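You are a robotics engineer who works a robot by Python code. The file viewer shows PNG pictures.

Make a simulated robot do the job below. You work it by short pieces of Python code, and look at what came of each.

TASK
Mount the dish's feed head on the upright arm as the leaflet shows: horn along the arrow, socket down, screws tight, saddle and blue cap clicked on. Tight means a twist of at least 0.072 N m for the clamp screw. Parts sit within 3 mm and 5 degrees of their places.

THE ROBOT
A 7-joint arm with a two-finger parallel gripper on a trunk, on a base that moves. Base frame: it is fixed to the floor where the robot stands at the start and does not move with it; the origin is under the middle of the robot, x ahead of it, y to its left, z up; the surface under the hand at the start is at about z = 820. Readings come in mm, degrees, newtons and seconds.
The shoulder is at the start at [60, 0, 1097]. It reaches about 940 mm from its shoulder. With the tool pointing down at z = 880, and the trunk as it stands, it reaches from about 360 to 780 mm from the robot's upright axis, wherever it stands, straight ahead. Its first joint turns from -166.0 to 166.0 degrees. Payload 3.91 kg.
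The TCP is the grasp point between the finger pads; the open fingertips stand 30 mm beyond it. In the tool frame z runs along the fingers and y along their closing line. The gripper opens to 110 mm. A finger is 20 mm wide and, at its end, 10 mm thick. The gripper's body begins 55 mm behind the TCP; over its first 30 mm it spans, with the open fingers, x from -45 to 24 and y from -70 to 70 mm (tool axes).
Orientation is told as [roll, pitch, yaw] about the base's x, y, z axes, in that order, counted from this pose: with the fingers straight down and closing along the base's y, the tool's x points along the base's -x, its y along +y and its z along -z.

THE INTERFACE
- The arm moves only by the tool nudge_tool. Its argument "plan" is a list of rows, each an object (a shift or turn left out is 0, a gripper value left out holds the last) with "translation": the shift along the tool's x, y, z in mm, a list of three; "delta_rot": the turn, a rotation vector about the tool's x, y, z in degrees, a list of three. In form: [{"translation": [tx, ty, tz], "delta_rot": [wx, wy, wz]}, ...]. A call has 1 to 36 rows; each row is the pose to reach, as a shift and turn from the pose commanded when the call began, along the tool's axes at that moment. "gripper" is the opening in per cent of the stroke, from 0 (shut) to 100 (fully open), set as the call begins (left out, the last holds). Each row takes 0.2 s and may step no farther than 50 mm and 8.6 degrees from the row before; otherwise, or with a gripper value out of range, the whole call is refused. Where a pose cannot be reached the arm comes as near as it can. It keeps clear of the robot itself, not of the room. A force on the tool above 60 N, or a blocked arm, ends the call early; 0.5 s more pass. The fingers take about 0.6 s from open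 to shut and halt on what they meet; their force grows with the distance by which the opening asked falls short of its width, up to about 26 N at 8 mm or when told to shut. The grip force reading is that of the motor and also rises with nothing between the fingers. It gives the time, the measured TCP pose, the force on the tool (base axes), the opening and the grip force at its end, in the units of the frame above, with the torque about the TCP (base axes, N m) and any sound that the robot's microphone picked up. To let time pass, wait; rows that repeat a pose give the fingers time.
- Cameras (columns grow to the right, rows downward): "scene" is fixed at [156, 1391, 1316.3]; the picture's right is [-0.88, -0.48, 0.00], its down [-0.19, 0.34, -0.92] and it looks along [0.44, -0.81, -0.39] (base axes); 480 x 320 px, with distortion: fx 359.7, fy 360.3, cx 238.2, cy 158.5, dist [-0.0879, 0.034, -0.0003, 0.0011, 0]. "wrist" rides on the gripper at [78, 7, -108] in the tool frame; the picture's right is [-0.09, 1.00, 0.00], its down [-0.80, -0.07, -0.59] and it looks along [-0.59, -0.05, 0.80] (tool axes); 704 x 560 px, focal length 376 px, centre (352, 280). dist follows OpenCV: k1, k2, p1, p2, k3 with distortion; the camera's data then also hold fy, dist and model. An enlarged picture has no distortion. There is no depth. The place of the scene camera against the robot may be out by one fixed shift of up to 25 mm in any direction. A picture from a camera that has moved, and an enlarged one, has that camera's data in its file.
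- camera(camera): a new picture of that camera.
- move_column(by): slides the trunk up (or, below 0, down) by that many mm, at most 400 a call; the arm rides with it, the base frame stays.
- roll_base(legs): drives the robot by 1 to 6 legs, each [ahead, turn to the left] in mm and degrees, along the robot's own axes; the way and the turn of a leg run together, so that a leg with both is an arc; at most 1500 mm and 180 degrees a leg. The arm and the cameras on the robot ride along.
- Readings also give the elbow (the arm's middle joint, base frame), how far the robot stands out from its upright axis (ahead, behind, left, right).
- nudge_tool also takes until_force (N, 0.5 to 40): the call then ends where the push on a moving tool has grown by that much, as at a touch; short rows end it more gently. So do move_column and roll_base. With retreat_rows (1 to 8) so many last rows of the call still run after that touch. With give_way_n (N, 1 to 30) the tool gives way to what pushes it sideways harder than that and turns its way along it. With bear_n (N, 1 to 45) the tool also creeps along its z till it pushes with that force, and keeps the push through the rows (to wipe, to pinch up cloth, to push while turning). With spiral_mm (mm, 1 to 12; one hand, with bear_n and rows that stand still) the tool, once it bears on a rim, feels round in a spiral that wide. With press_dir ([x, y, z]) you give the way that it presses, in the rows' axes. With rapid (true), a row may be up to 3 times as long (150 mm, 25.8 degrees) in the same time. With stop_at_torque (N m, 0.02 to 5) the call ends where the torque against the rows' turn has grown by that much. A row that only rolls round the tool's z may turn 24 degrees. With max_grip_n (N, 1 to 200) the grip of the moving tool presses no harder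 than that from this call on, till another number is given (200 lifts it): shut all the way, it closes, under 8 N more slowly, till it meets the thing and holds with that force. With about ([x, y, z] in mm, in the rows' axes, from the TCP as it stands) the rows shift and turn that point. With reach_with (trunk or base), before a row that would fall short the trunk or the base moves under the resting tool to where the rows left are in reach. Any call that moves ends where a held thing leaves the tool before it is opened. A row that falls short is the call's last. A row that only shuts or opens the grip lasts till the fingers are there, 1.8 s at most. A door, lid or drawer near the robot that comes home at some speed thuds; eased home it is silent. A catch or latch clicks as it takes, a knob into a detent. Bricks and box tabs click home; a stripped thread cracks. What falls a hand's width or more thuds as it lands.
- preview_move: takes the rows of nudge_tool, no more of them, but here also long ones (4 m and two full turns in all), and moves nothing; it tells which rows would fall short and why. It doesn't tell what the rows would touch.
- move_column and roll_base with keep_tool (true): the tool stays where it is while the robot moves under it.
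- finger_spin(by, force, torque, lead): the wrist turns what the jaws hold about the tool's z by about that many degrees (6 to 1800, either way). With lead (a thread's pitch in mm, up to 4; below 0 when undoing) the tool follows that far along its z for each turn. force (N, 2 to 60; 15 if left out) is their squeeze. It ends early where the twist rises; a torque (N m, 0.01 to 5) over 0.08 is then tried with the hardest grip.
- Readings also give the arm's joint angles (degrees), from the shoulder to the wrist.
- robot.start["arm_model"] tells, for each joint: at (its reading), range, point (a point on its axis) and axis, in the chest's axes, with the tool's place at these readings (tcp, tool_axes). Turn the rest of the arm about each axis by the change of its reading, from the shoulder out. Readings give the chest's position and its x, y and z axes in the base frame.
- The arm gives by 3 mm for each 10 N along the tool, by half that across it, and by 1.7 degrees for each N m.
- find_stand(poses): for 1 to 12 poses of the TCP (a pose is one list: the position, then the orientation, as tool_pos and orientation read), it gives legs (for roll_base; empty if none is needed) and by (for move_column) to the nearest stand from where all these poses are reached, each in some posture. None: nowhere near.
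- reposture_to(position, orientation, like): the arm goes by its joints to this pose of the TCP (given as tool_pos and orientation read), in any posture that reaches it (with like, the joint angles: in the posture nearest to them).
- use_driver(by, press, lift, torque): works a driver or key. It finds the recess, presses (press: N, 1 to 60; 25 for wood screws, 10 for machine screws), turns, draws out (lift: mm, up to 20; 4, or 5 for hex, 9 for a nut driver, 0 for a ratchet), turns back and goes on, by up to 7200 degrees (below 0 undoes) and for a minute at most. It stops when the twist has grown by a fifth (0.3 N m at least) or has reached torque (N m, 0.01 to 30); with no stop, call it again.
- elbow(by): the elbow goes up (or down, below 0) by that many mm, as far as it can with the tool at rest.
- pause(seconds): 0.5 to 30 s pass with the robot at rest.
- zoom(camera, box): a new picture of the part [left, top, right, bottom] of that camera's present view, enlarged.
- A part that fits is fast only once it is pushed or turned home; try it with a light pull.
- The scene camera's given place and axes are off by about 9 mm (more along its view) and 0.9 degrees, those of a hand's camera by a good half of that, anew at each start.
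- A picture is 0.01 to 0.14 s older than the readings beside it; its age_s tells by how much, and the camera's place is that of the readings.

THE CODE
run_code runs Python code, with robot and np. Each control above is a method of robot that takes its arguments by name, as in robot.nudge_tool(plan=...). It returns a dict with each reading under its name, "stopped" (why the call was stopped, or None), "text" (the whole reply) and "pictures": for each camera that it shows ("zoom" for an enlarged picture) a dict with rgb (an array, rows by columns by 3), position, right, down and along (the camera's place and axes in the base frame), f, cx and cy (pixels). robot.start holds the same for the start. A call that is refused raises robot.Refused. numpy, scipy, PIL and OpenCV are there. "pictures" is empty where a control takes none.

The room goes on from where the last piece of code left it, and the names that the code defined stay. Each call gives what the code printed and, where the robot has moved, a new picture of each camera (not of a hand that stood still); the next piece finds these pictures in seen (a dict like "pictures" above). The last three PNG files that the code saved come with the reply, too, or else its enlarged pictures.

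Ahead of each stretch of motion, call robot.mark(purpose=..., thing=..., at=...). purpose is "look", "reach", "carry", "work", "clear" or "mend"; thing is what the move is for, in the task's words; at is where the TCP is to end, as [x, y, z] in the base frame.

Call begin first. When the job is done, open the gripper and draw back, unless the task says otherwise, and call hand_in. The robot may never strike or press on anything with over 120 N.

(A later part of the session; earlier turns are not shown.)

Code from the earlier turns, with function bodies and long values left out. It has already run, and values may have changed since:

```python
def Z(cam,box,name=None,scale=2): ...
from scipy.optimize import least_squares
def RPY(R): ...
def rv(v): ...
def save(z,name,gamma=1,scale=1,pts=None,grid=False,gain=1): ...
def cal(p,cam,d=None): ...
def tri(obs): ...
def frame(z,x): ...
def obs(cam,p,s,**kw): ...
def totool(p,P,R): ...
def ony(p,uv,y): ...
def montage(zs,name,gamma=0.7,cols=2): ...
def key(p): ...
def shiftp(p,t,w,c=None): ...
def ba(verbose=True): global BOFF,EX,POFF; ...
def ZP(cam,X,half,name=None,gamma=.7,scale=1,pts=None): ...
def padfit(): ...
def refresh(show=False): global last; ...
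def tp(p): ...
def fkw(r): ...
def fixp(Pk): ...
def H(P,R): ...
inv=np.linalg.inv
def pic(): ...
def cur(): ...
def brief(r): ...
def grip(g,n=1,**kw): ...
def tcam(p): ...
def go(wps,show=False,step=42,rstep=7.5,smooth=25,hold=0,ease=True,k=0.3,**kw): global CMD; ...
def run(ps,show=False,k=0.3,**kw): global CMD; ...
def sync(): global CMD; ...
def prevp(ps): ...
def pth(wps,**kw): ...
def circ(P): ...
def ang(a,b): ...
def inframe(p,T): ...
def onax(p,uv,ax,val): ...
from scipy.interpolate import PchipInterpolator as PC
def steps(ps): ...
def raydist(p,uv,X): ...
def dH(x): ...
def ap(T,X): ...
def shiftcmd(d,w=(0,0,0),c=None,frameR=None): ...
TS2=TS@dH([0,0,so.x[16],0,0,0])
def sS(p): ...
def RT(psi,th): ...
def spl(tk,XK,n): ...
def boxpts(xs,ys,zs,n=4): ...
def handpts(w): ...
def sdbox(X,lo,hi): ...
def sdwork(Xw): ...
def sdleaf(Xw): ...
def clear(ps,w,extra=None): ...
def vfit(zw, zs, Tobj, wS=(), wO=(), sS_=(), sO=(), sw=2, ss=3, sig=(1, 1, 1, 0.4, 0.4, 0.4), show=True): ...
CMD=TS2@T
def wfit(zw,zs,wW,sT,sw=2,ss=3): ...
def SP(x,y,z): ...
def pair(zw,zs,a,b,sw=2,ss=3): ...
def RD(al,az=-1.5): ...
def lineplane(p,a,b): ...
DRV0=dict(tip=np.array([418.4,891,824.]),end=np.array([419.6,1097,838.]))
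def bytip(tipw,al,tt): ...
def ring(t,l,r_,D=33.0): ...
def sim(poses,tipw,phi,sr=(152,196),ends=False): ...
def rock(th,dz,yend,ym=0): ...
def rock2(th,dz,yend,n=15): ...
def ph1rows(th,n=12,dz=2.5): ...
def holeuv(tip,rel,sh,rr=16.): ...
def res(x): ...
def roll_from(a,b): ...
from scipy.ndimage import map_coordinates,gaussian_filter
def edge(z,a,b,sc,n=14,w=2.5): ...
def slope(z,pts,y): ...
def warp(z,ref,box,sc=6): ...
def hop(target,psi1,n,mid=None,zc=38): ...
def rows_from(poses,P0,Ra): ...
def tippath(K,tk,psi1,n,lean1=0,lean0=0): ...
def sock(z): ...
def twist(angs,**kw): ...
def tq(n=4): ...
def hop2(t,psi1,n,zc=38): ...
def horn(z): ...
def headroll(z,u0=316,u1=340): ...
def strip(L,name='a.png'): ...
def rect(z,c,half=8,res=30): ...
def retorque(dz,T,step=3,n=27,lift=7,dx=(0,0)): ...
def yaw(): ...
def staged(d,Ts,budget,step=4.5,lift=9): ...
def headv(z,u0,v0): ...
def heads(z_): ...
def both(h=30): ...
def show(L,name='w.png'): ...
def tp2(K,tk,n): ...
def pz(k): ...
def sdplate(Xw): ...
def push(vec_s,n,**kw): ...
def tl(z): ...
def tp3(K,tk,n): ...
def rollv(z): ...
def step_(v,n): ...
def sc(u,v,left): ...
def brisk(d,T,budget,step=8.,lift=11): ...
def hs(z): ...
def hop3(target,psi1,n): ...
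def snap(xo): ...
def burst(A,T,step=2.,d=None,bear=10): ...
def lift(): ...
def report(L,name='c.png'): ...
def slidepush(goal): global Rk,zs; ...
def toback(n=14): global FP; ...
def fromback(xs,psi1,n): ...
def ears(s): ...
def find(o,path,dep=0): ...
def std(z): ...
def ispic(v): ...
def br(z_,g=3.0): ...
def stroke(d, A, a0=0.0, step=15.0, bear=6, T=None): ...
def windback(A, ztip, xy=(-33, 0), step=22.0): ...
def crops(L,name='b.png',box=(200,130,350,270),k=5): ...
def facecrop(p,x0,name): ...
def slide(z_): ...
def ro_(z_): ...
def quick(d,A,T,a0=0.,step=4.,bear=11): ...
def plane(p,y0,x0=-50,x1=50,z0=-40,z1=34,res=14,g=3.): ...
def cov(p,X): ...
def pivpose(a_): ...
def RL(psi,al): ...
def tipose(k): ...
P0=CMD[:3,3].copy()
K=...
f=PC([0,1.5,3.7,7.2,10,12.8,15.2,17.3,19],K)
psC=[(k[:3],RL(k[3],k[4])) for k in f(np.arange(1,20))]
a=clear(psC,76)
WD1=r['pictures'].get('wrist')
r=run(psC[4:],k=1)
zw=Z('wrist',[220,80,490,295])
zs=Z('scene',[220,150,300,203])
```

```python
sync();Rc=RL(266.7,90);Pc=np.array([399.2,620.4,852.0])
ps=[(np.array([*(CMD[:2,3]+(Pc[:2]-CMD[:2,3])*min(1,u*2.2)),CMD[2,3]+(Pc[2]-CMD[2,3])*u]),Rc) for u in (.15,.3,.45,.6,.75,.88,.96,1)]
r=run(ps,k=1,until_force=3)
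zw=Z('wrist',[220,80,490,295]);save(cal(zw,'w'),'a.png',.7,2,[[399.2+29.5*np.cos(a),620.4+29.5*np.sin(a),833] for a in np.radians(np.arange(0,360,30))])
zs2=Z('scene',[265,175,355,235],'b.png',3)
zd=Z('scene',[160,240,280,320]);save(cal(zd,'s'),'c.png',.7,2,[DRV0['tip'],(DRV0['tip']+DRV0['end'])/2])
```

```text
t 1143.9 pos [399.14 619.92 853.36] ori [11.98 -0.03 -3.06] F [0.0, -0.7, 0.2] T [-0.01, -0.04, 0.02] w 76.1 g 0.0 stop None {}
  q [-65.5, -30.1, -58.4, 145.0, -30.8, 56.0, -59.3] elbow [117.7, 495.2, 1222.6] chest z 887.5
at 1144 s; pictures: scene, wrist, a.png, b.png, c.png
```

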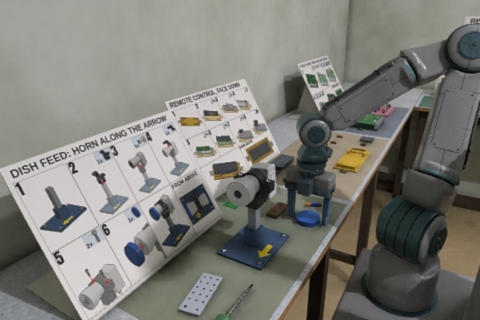

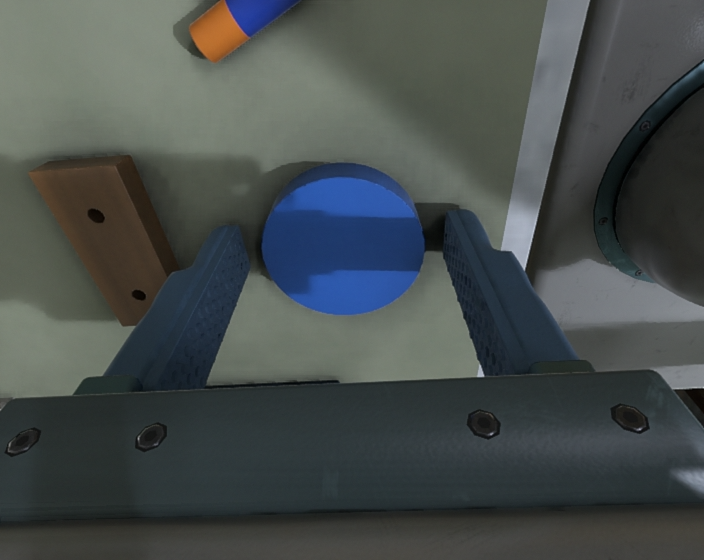

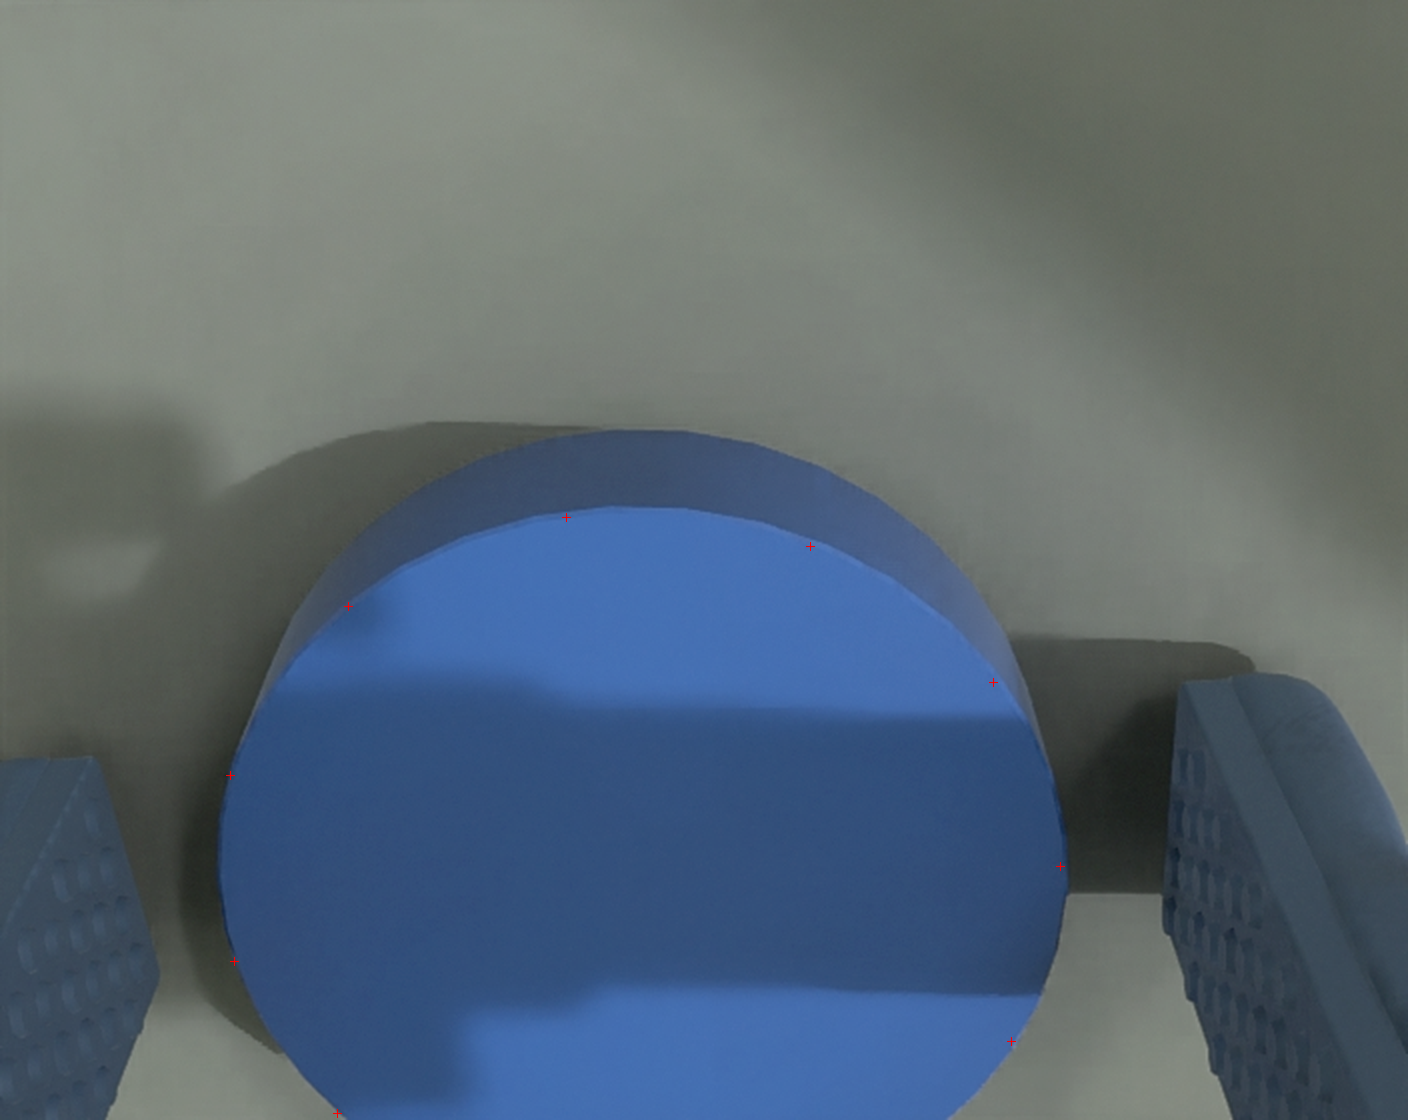

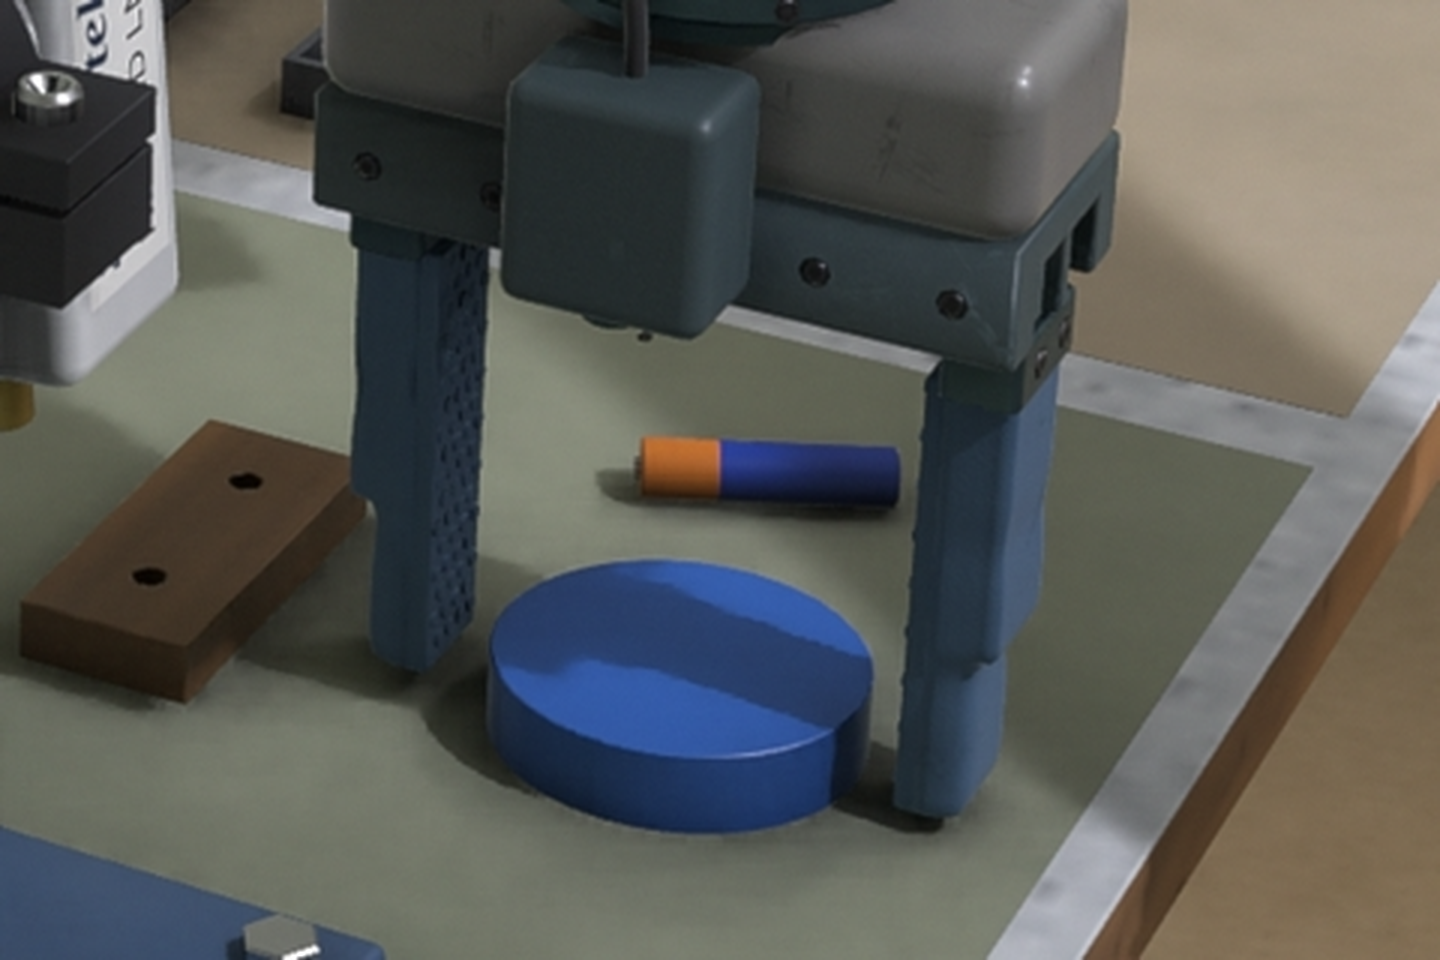

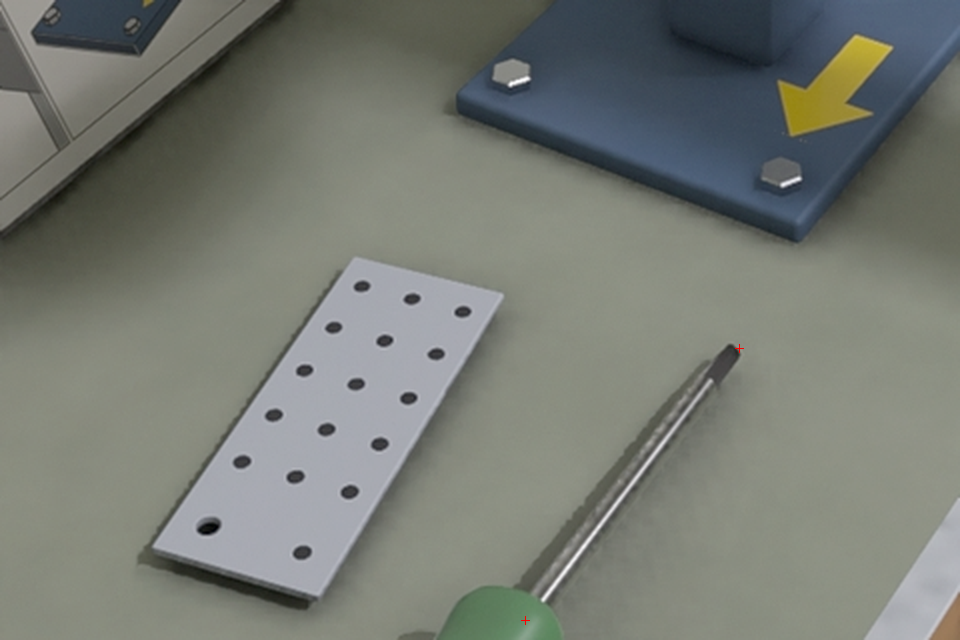

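```python
r=grip(0);sync()
zc=Z('wrist',[220,130,470,329]);
th=np.radians(np.arange(0,360,20))
save(tcam(zc),'a.png',.7,2,[[29.6*np.cos(a),29.6*np.sin(a),z_] for a in th for z_ in (19.9,33.9)])
P0=CMD[:3,3].copy();yawS=np.degrees(np.arctan2(TS2[1,0],TS2[0,0]));print(yawS,TS2)
def RH(al): return rv([0,0,yawS])@RL(270,al)
P1=SP(0,63.2+33.9+55,.3);print(P1)
K=np.array([[*P0,90],[P0[0],P0[1],P0[2]+22,90],[396,640,975,90],[394,700,1050,82],[410,790,1062,60],[450,885,1045,30],[478,925,997,7],[*P1,0]])
f=PC([0,1.6,4.3,7,10,13.8,16.7,18],K)
psH=[(k[:3],RH(k[3])) for k in f(np.arange(1,19))]
capp=np.array([[29.6*np.cos(a),29.6*np.sin(a),z_] for a in th for z_ in (19.9,33.9)])
print(steps(psH));a=clear(psH,59,capp);print(a[:,0].round());pr=prevp(psH+[(SP(0,80,.3),RH(0))])
```

```text
t 1144.8 pos [399.11 619.91 853.16] ori [11.97 -0.02 -3.05] F [-0.2, 0.2, 0.4] T [0.01, 0.01, 0.01] w 58.2 g 26.4 stop None {'mean force': [-0.05, 0.01, -0.02]}
-3.28 [[  1.     0.06   0.   473.9 ]
 [ -0.06   1.     0.   773.3 ]
 [  0.     0.     1.   978.67]
 [  0.     0.     0.     1.  ]]
[482.6  925.15 978.97]
(np.float64(42.82621558912991), np.float64(8.391198310986281))
clearance work/leaflet/table [ 10.09 117.35  10.49] [11 17  0]
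[51. 51. 45. 39. 54. 40. 24. 24. 26. 25. 18. 10. 16. 27. 37. 48. 51. 53.]
19 every row is in reach
at 1145 s; pictures: scene, wrist, a.png
```

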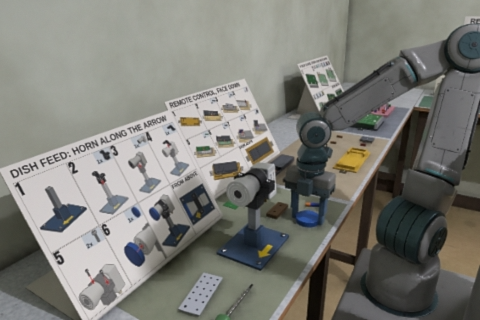

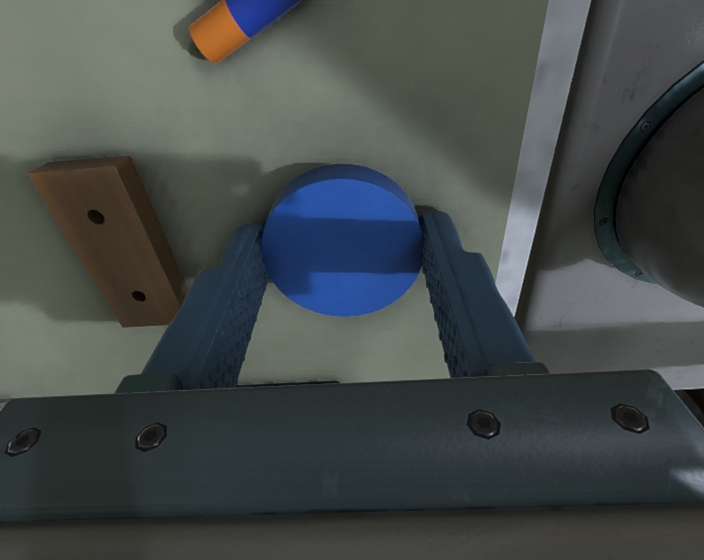

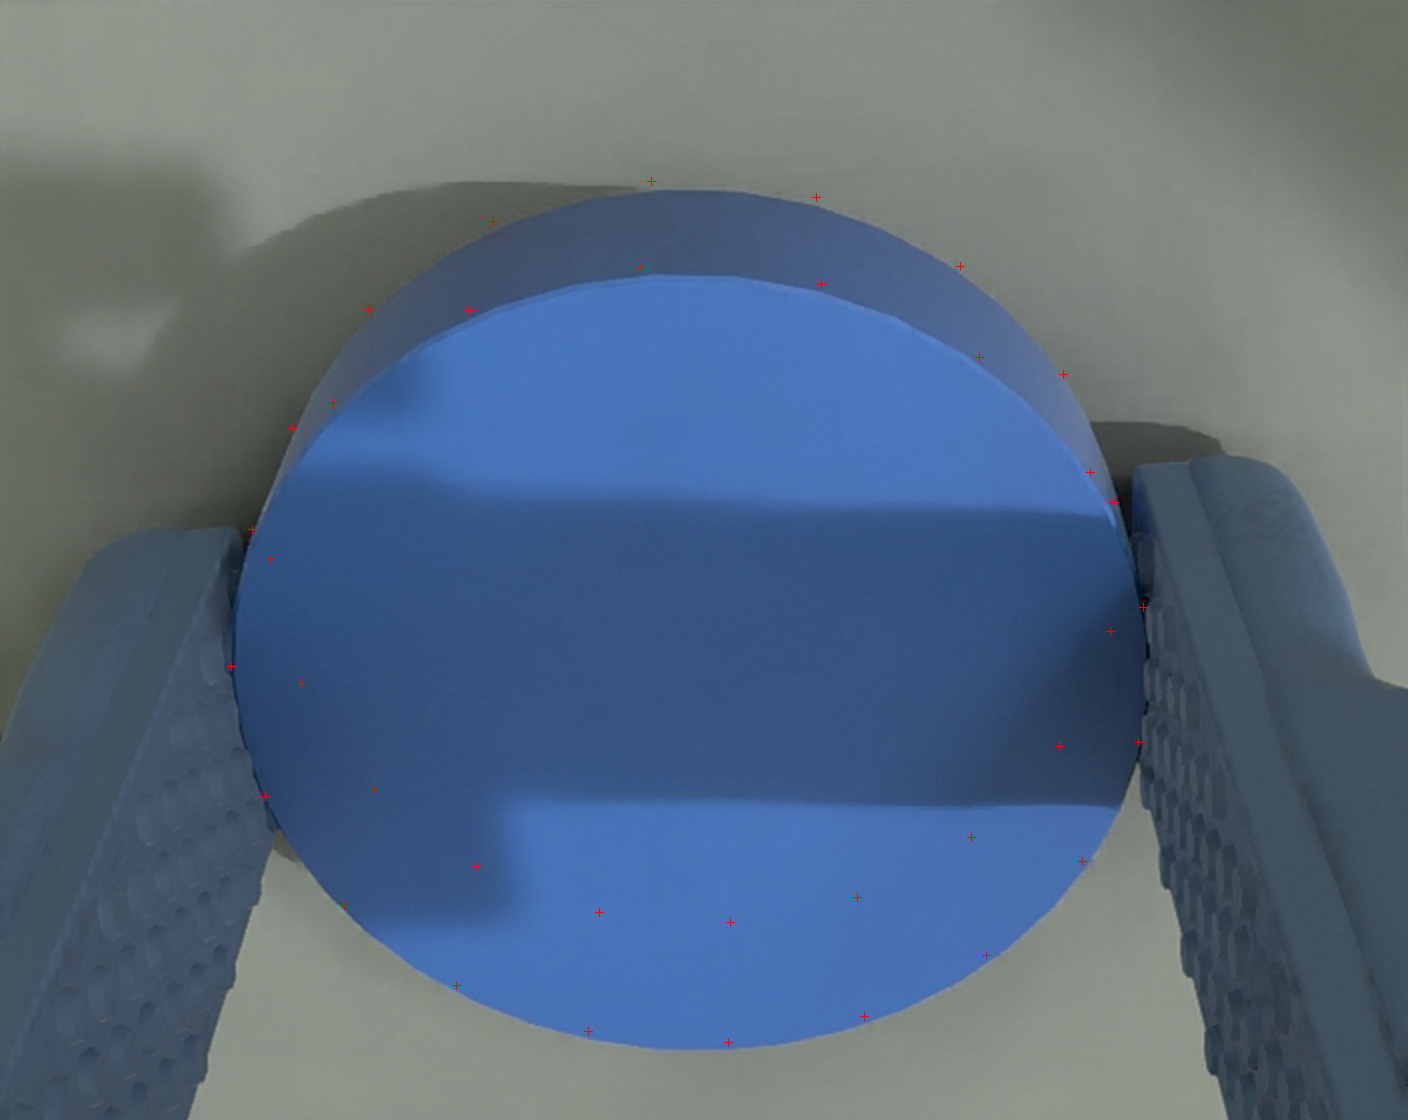

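```python
K=np.array([[*P0,90],[P0[0],P0[1],P0[2]+22,90],[396,640,975,90],[394,700,1050,82],[404,795,1066,60],[442,895,1050,30],[476,928,999,7],[*P1,0]])
f=PC([0,1.6,4.3,7,10,13.8,16.7,18],K)
psH=[(k[:3],RH(k[3])) for k in f(np.arange(1,19))]
print(steps(psH));a=clear(psH,59,capp);assert a[:,0].min()>16 and steps(psH)[1]<8.6
robot.mark(purpose='carry',thing='blue cap to the horn',at=[float(v) for v in SP(0,85,.3)])
r=run(psH+[psH[-1]],k=1)
zh=Z('wrist',[220,70,470,269]);
save(cal(zh,'w'),'a.png',.7,2,[SP(27*np.cos(a),63.2,.3+27*np.sin(a)) for a in th])
zs=Z('scene',[180,140,300,220],'b.png',3)
```

```text
(np.float64(42.82621558912991), np.float64(8.391198310986281))
clearance work/leaflet/table [ 18.59 117.35  10.49] [11 17  0]
t 1149.0 pos [482.5  925.55 978.04] ori [-77.8    0.14  -3.05] F [-0.2, -0.8, -0.1] T [0.05, -0.04, -0.02] w 58.2 g 25.7 stop None {}
  q [-91.2, 52.8, -56.7, 88.0, -31.3, 113.2, -62.8] elbow [199.4, 980.2, 1100.7] chest z 889.3
at 1149 s; pictures: scene, wrist, a.png, b.png
```

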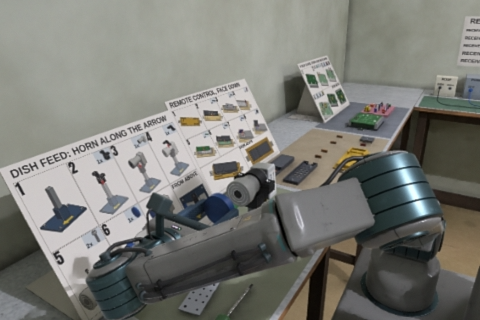

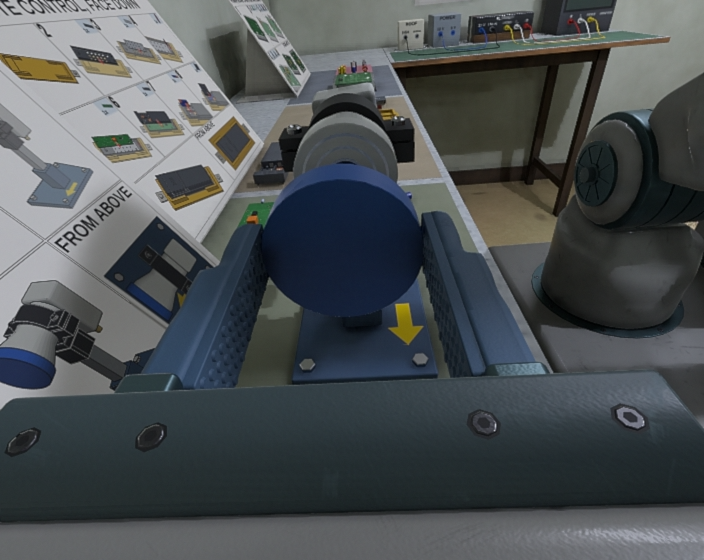

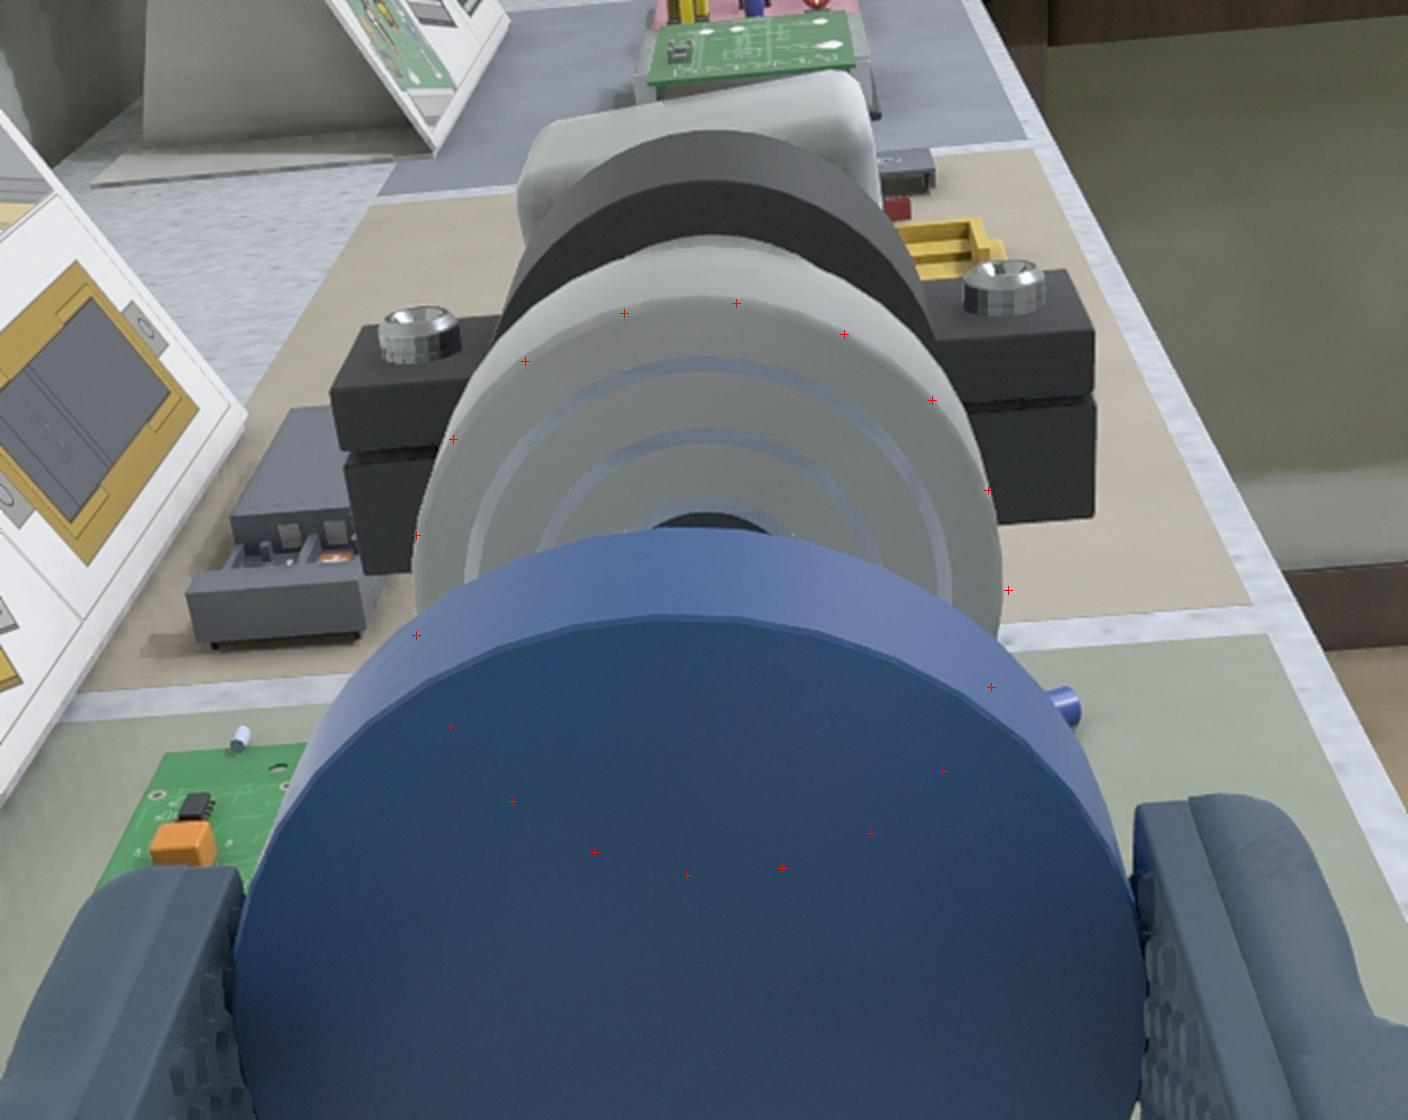

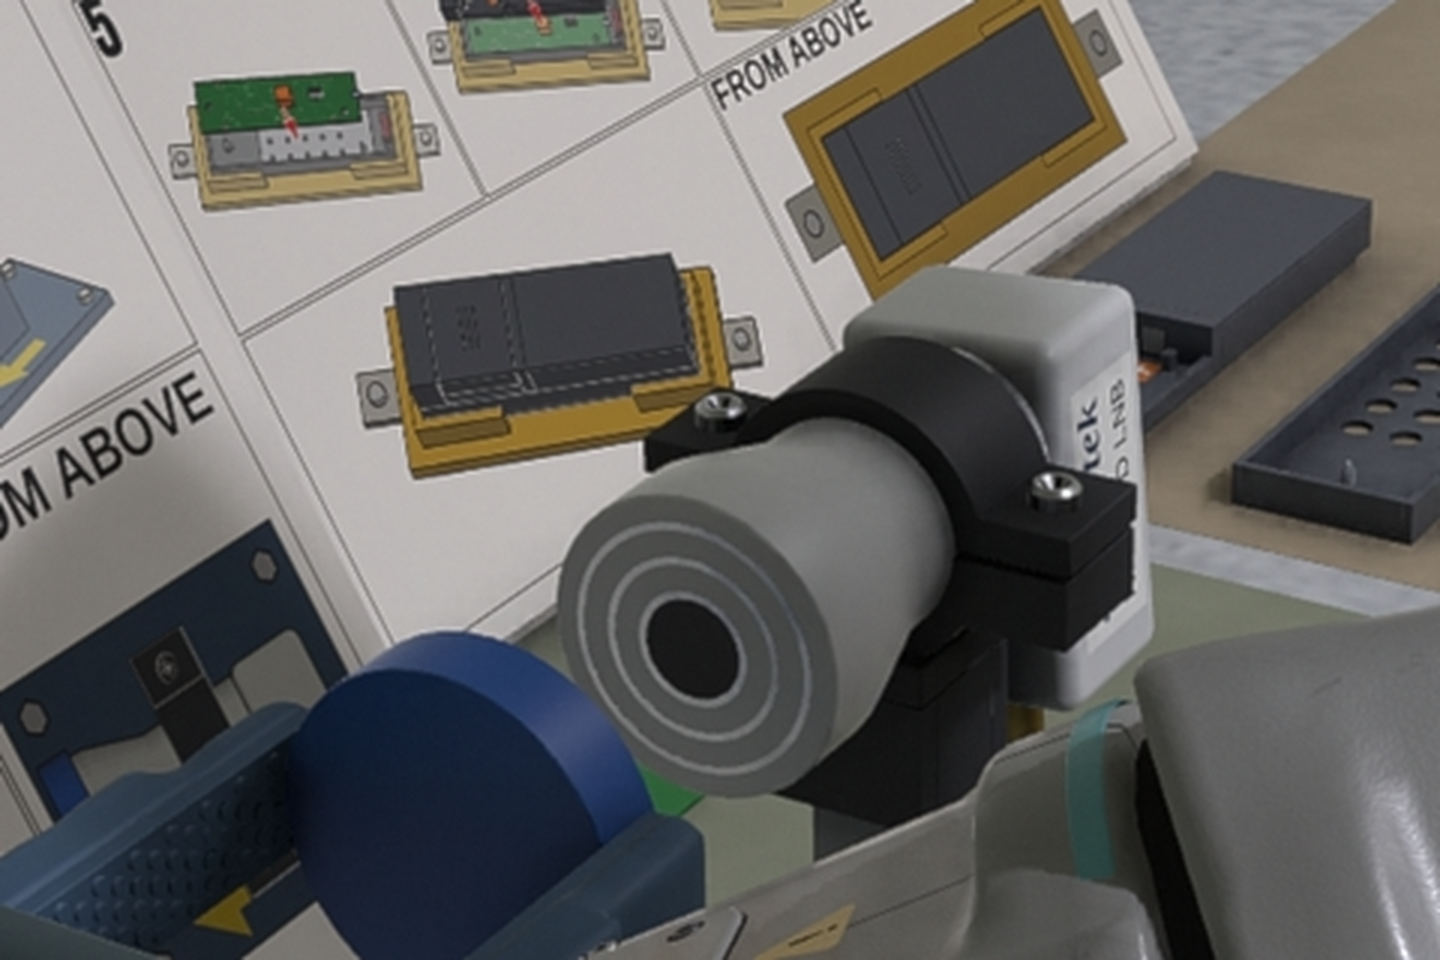

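```python
def pj(c,X):
    D=np.atleast_2d(X)-c['position'];z=D@c['along'];return np.c_[c['cx']+c['f']*(D@c['right'])/z,c['cy']+c['f']*(D@c['down'])/z]
def edges(c,X,Xo,w=6,ch=None):
    im=gaussian_filter(c['rgb'].astype(float),(.7,.7,0));p=pj(c,X);n=pj(c,Xo)-p;n/=np.linalg.norm(n,axis=1)[:,None];out=[]
    s=np.arange(-w,w,.1)
    for a,b in zip(p,n):
        q=a+s[:,None]*b;pr=np.array([map_coordinates(im[...,k],[q[:,1]-.5,q[:,0]-.5],order=3) for k in range(3)])
        g=np.linalg.norm(np.gradient(pr,axis=1),axis=0);out.append(q[g.argmax()])
    return np.array(out)
def ring(c0,r,ang,R_=np.eye(3)): ang=np.radians(ang);return np.array(c0)+np.c_[r*np.cos(ang),r*np.sin(ang),0*ang]@R_.T
def rres(c,uv,c0,r,R_=np.eye(3)):
    d=c['along']+np.outer((uv[:,0]-c['cx'])/c['f'],c['right'])+np.outer((uv[:,1]-c['cy'])/c['f'],c['down']);n=R_[:,2]
    X=c['position']+d*(((np.array(c0)-c['position'])@n)/(d@n))[:,None];return np.linalg.norm(X-c0,axis=1)-r
zc2=Z('wrist',[220,130,470,329]);c=tcam(zc2)
A1=np.r_[np.arange(-55,56,4),np.arange(120,241,4)];A2=np.arange(-50,51,4)
e1=edges(c,ring([-.6,0,19.9],29.5,A1),ring([-.6,0,19.9],31,A1));e2=edges(c,ring([-.6,0,33.9],29.5,A2),ring([-.6,0,33.9],31,A2))
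s=least_squares(lambda k:np.r_[rres(c,e1,k[:3],29.6),rres(c,e2,k[:3]+[0,0,k[3]],29.6)],[-.6,0,19.9,14],loss='cauchy',f_scale=.1);print('cap',s.x,s.fun.std())
s2=least_squares(lambda k:np.r_[rres(c,e1,k[:3],29.6,rv([k[3],k[4],0]))],[-.6,0,19.9,0,0],loss='cauchy',f_scale=.1);print('cap tilt',s2.x,s2.fun.std())
capT=s.x[:3]
Tt=H(*cur());h0=ap(inv(Tt),SP(0,63.2,.3));print('horn expected',h0,'axis',Tt[:3,:3].T@TS2[:3,1])
c=tcam(zh);A3=np.arange(-95,96,4);h1=h0+[.6,-.45,0]
e3=edges(c,ring(h1,26.9,A3),ring(h1,29,A3),w=4)
for rr in (26.8,27,27.2):
    s=least_squares(lambda k:rres(c,e3,k,rr),h1,loss='cauchy',f_scale=.1);print('horn',rr,s.x,s.fun.std())
# scene camera: cap back face and horn
cs_=sS(zs);Rs=np.array([[0,-1,0],[0,0,-1],[1,0,0.]]);cb=ap(inv(TS2),ap(Tt,capT));print('cap back, saddle axes',cb)
cs_['rgb']=zs['rgb']
save(cs_,'b.png',.7,3,list(ring(cb,29.6,np.arange(0,360,15),Rs))+list(ring(cb-[0,14,0],29.6,np.arange(-30,90,15),Rs))+list(ring([0,63.2,.3],27,np.arange(0,360,15),Rs)))
```

```text
cap [-0.48  0.07 19.56 13.93] 0.08105829464707583
cap tilt [-0.58  0.04 19.74 -0.19 -0.24] 0.06420283550492398
horn expected [ 1.24  0.11 89.29] axis [-0. -0. -1.]
horn 26.8 [ 1.86 -0.06 89.41] 0.25433535658734224
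horn 27 [ 1.32 -0.14 90.79] 0.25624593220478986
horn 27.2 [ 0.77 -0.21 92.17] 0.25815640994372774
cap back, saddle axes [ -0.14 132.93  -1.17]
at 1149 s; pictures: b.png
```

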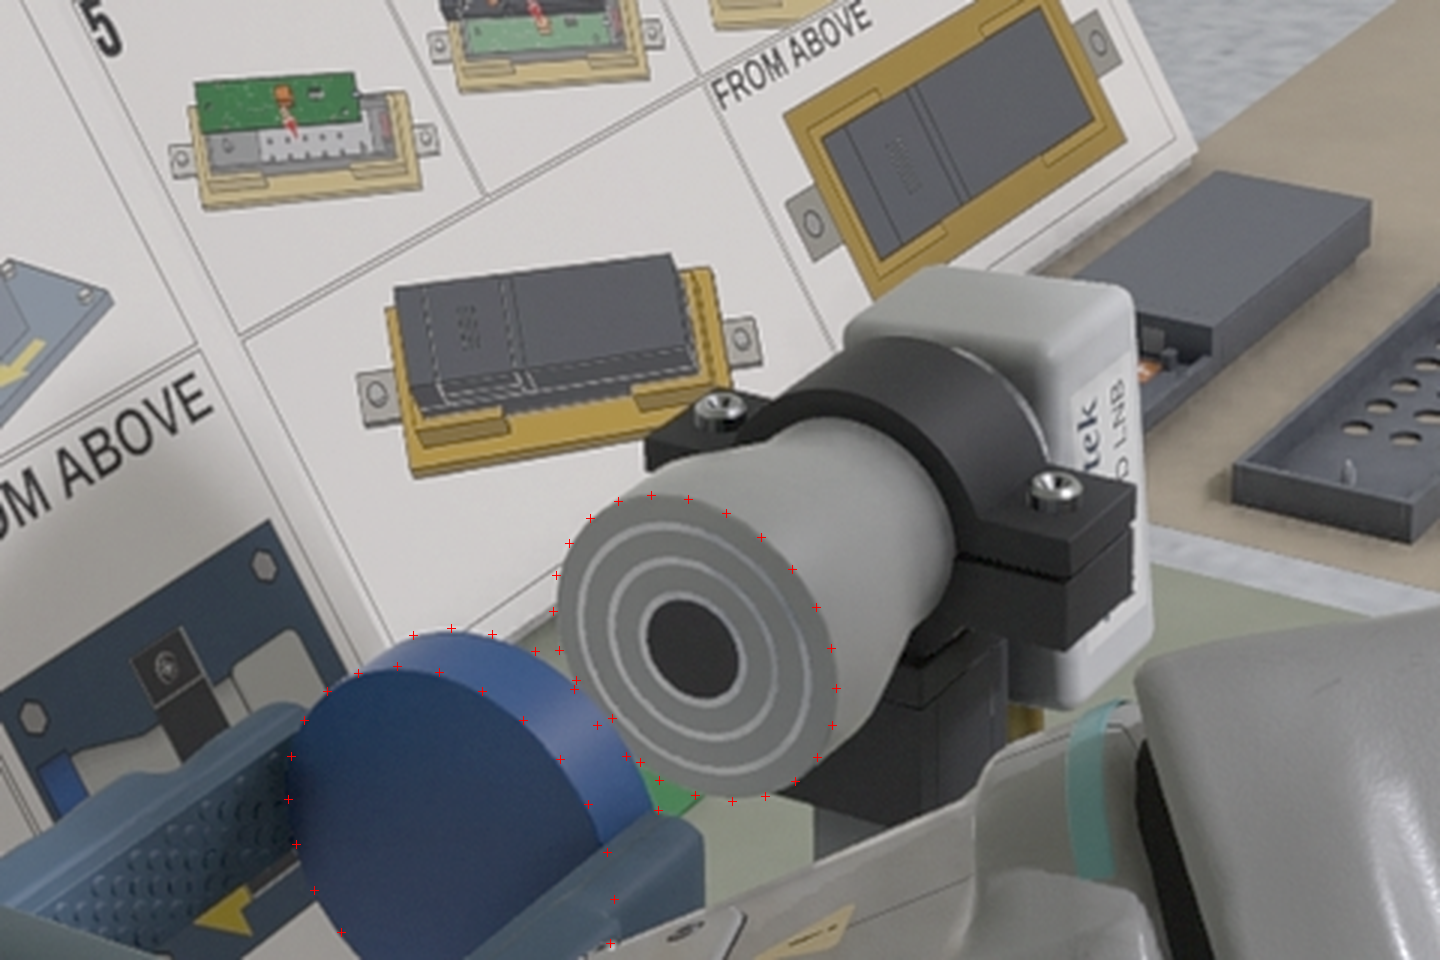

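```python
HW=ap(Tt,[1.8,-.1,89.4]);sync();capT=np.array([-.4,.07,19.5])
def cappose(gap): R_=RH(0);return (HW+TS2[:3,1]*(gap+13.9)-R_@capT,R_)
ps=[cappose(g) for g in (42,24,11,5.5,4,4)]
r=run(ps,k=1)
Tt=H(*cur());print('horn in tool',ap(inv(Tt),HW),Tt[:3,:3].T@TS2[:3,1]*57.3)
zh2=Z('wrist',[220,70,470,269]);
save(cal(zh2,'w'),'a.png',.7,2,[SP(x_,0,12) for x_ in (-33,33)]+[SP(x_,13,z_) for x_ in (-42,42) for z_ in (0,-14)])
save(cal(zh,'w'),'c.png',.7,2,[SP(x_,0,12) for x_ in (-33,33)]+[SP(x_,13,z_) for x_ in (-42,42) for z_ in (0,-14)])
zs=Z('scene',[205,155,295,215]);cs_=sS(zs);cs_['rgb']=zs['rgb'];cb=ap(inv(TS2),ap(Tt,capT));print(cb)
save(cs_,'b.png',.7,3,list(ring(cb,29.4,np.arange(0,360,15),Rs))+list(ring(cb-[0,14,0],29.4,np.arange(-30,90,15),Rs)))
```

```text
t 1150.3 pos [478.05 874.95 980.1 ] ori [-78.47   0.26  -3.17] F [-0.4, -0.3, 0.1] T [0.02, 0.0, 0.04] w 58.2 g 26.0 stop None {}
  q [-94.7, 50.9, -62.2, 98.4, -32.1, 105.7, -62.3] elbow [186.3, 971.1, 1117.9] chest z 889.2
horn in tool [-0.89 -1.86 38.62] [  0.47  -0.04 -57.3 ]
[-1.73 82.21  1.19]
at 1150 s; pictures: scene, wrist, a.png, c.png, b.png
```

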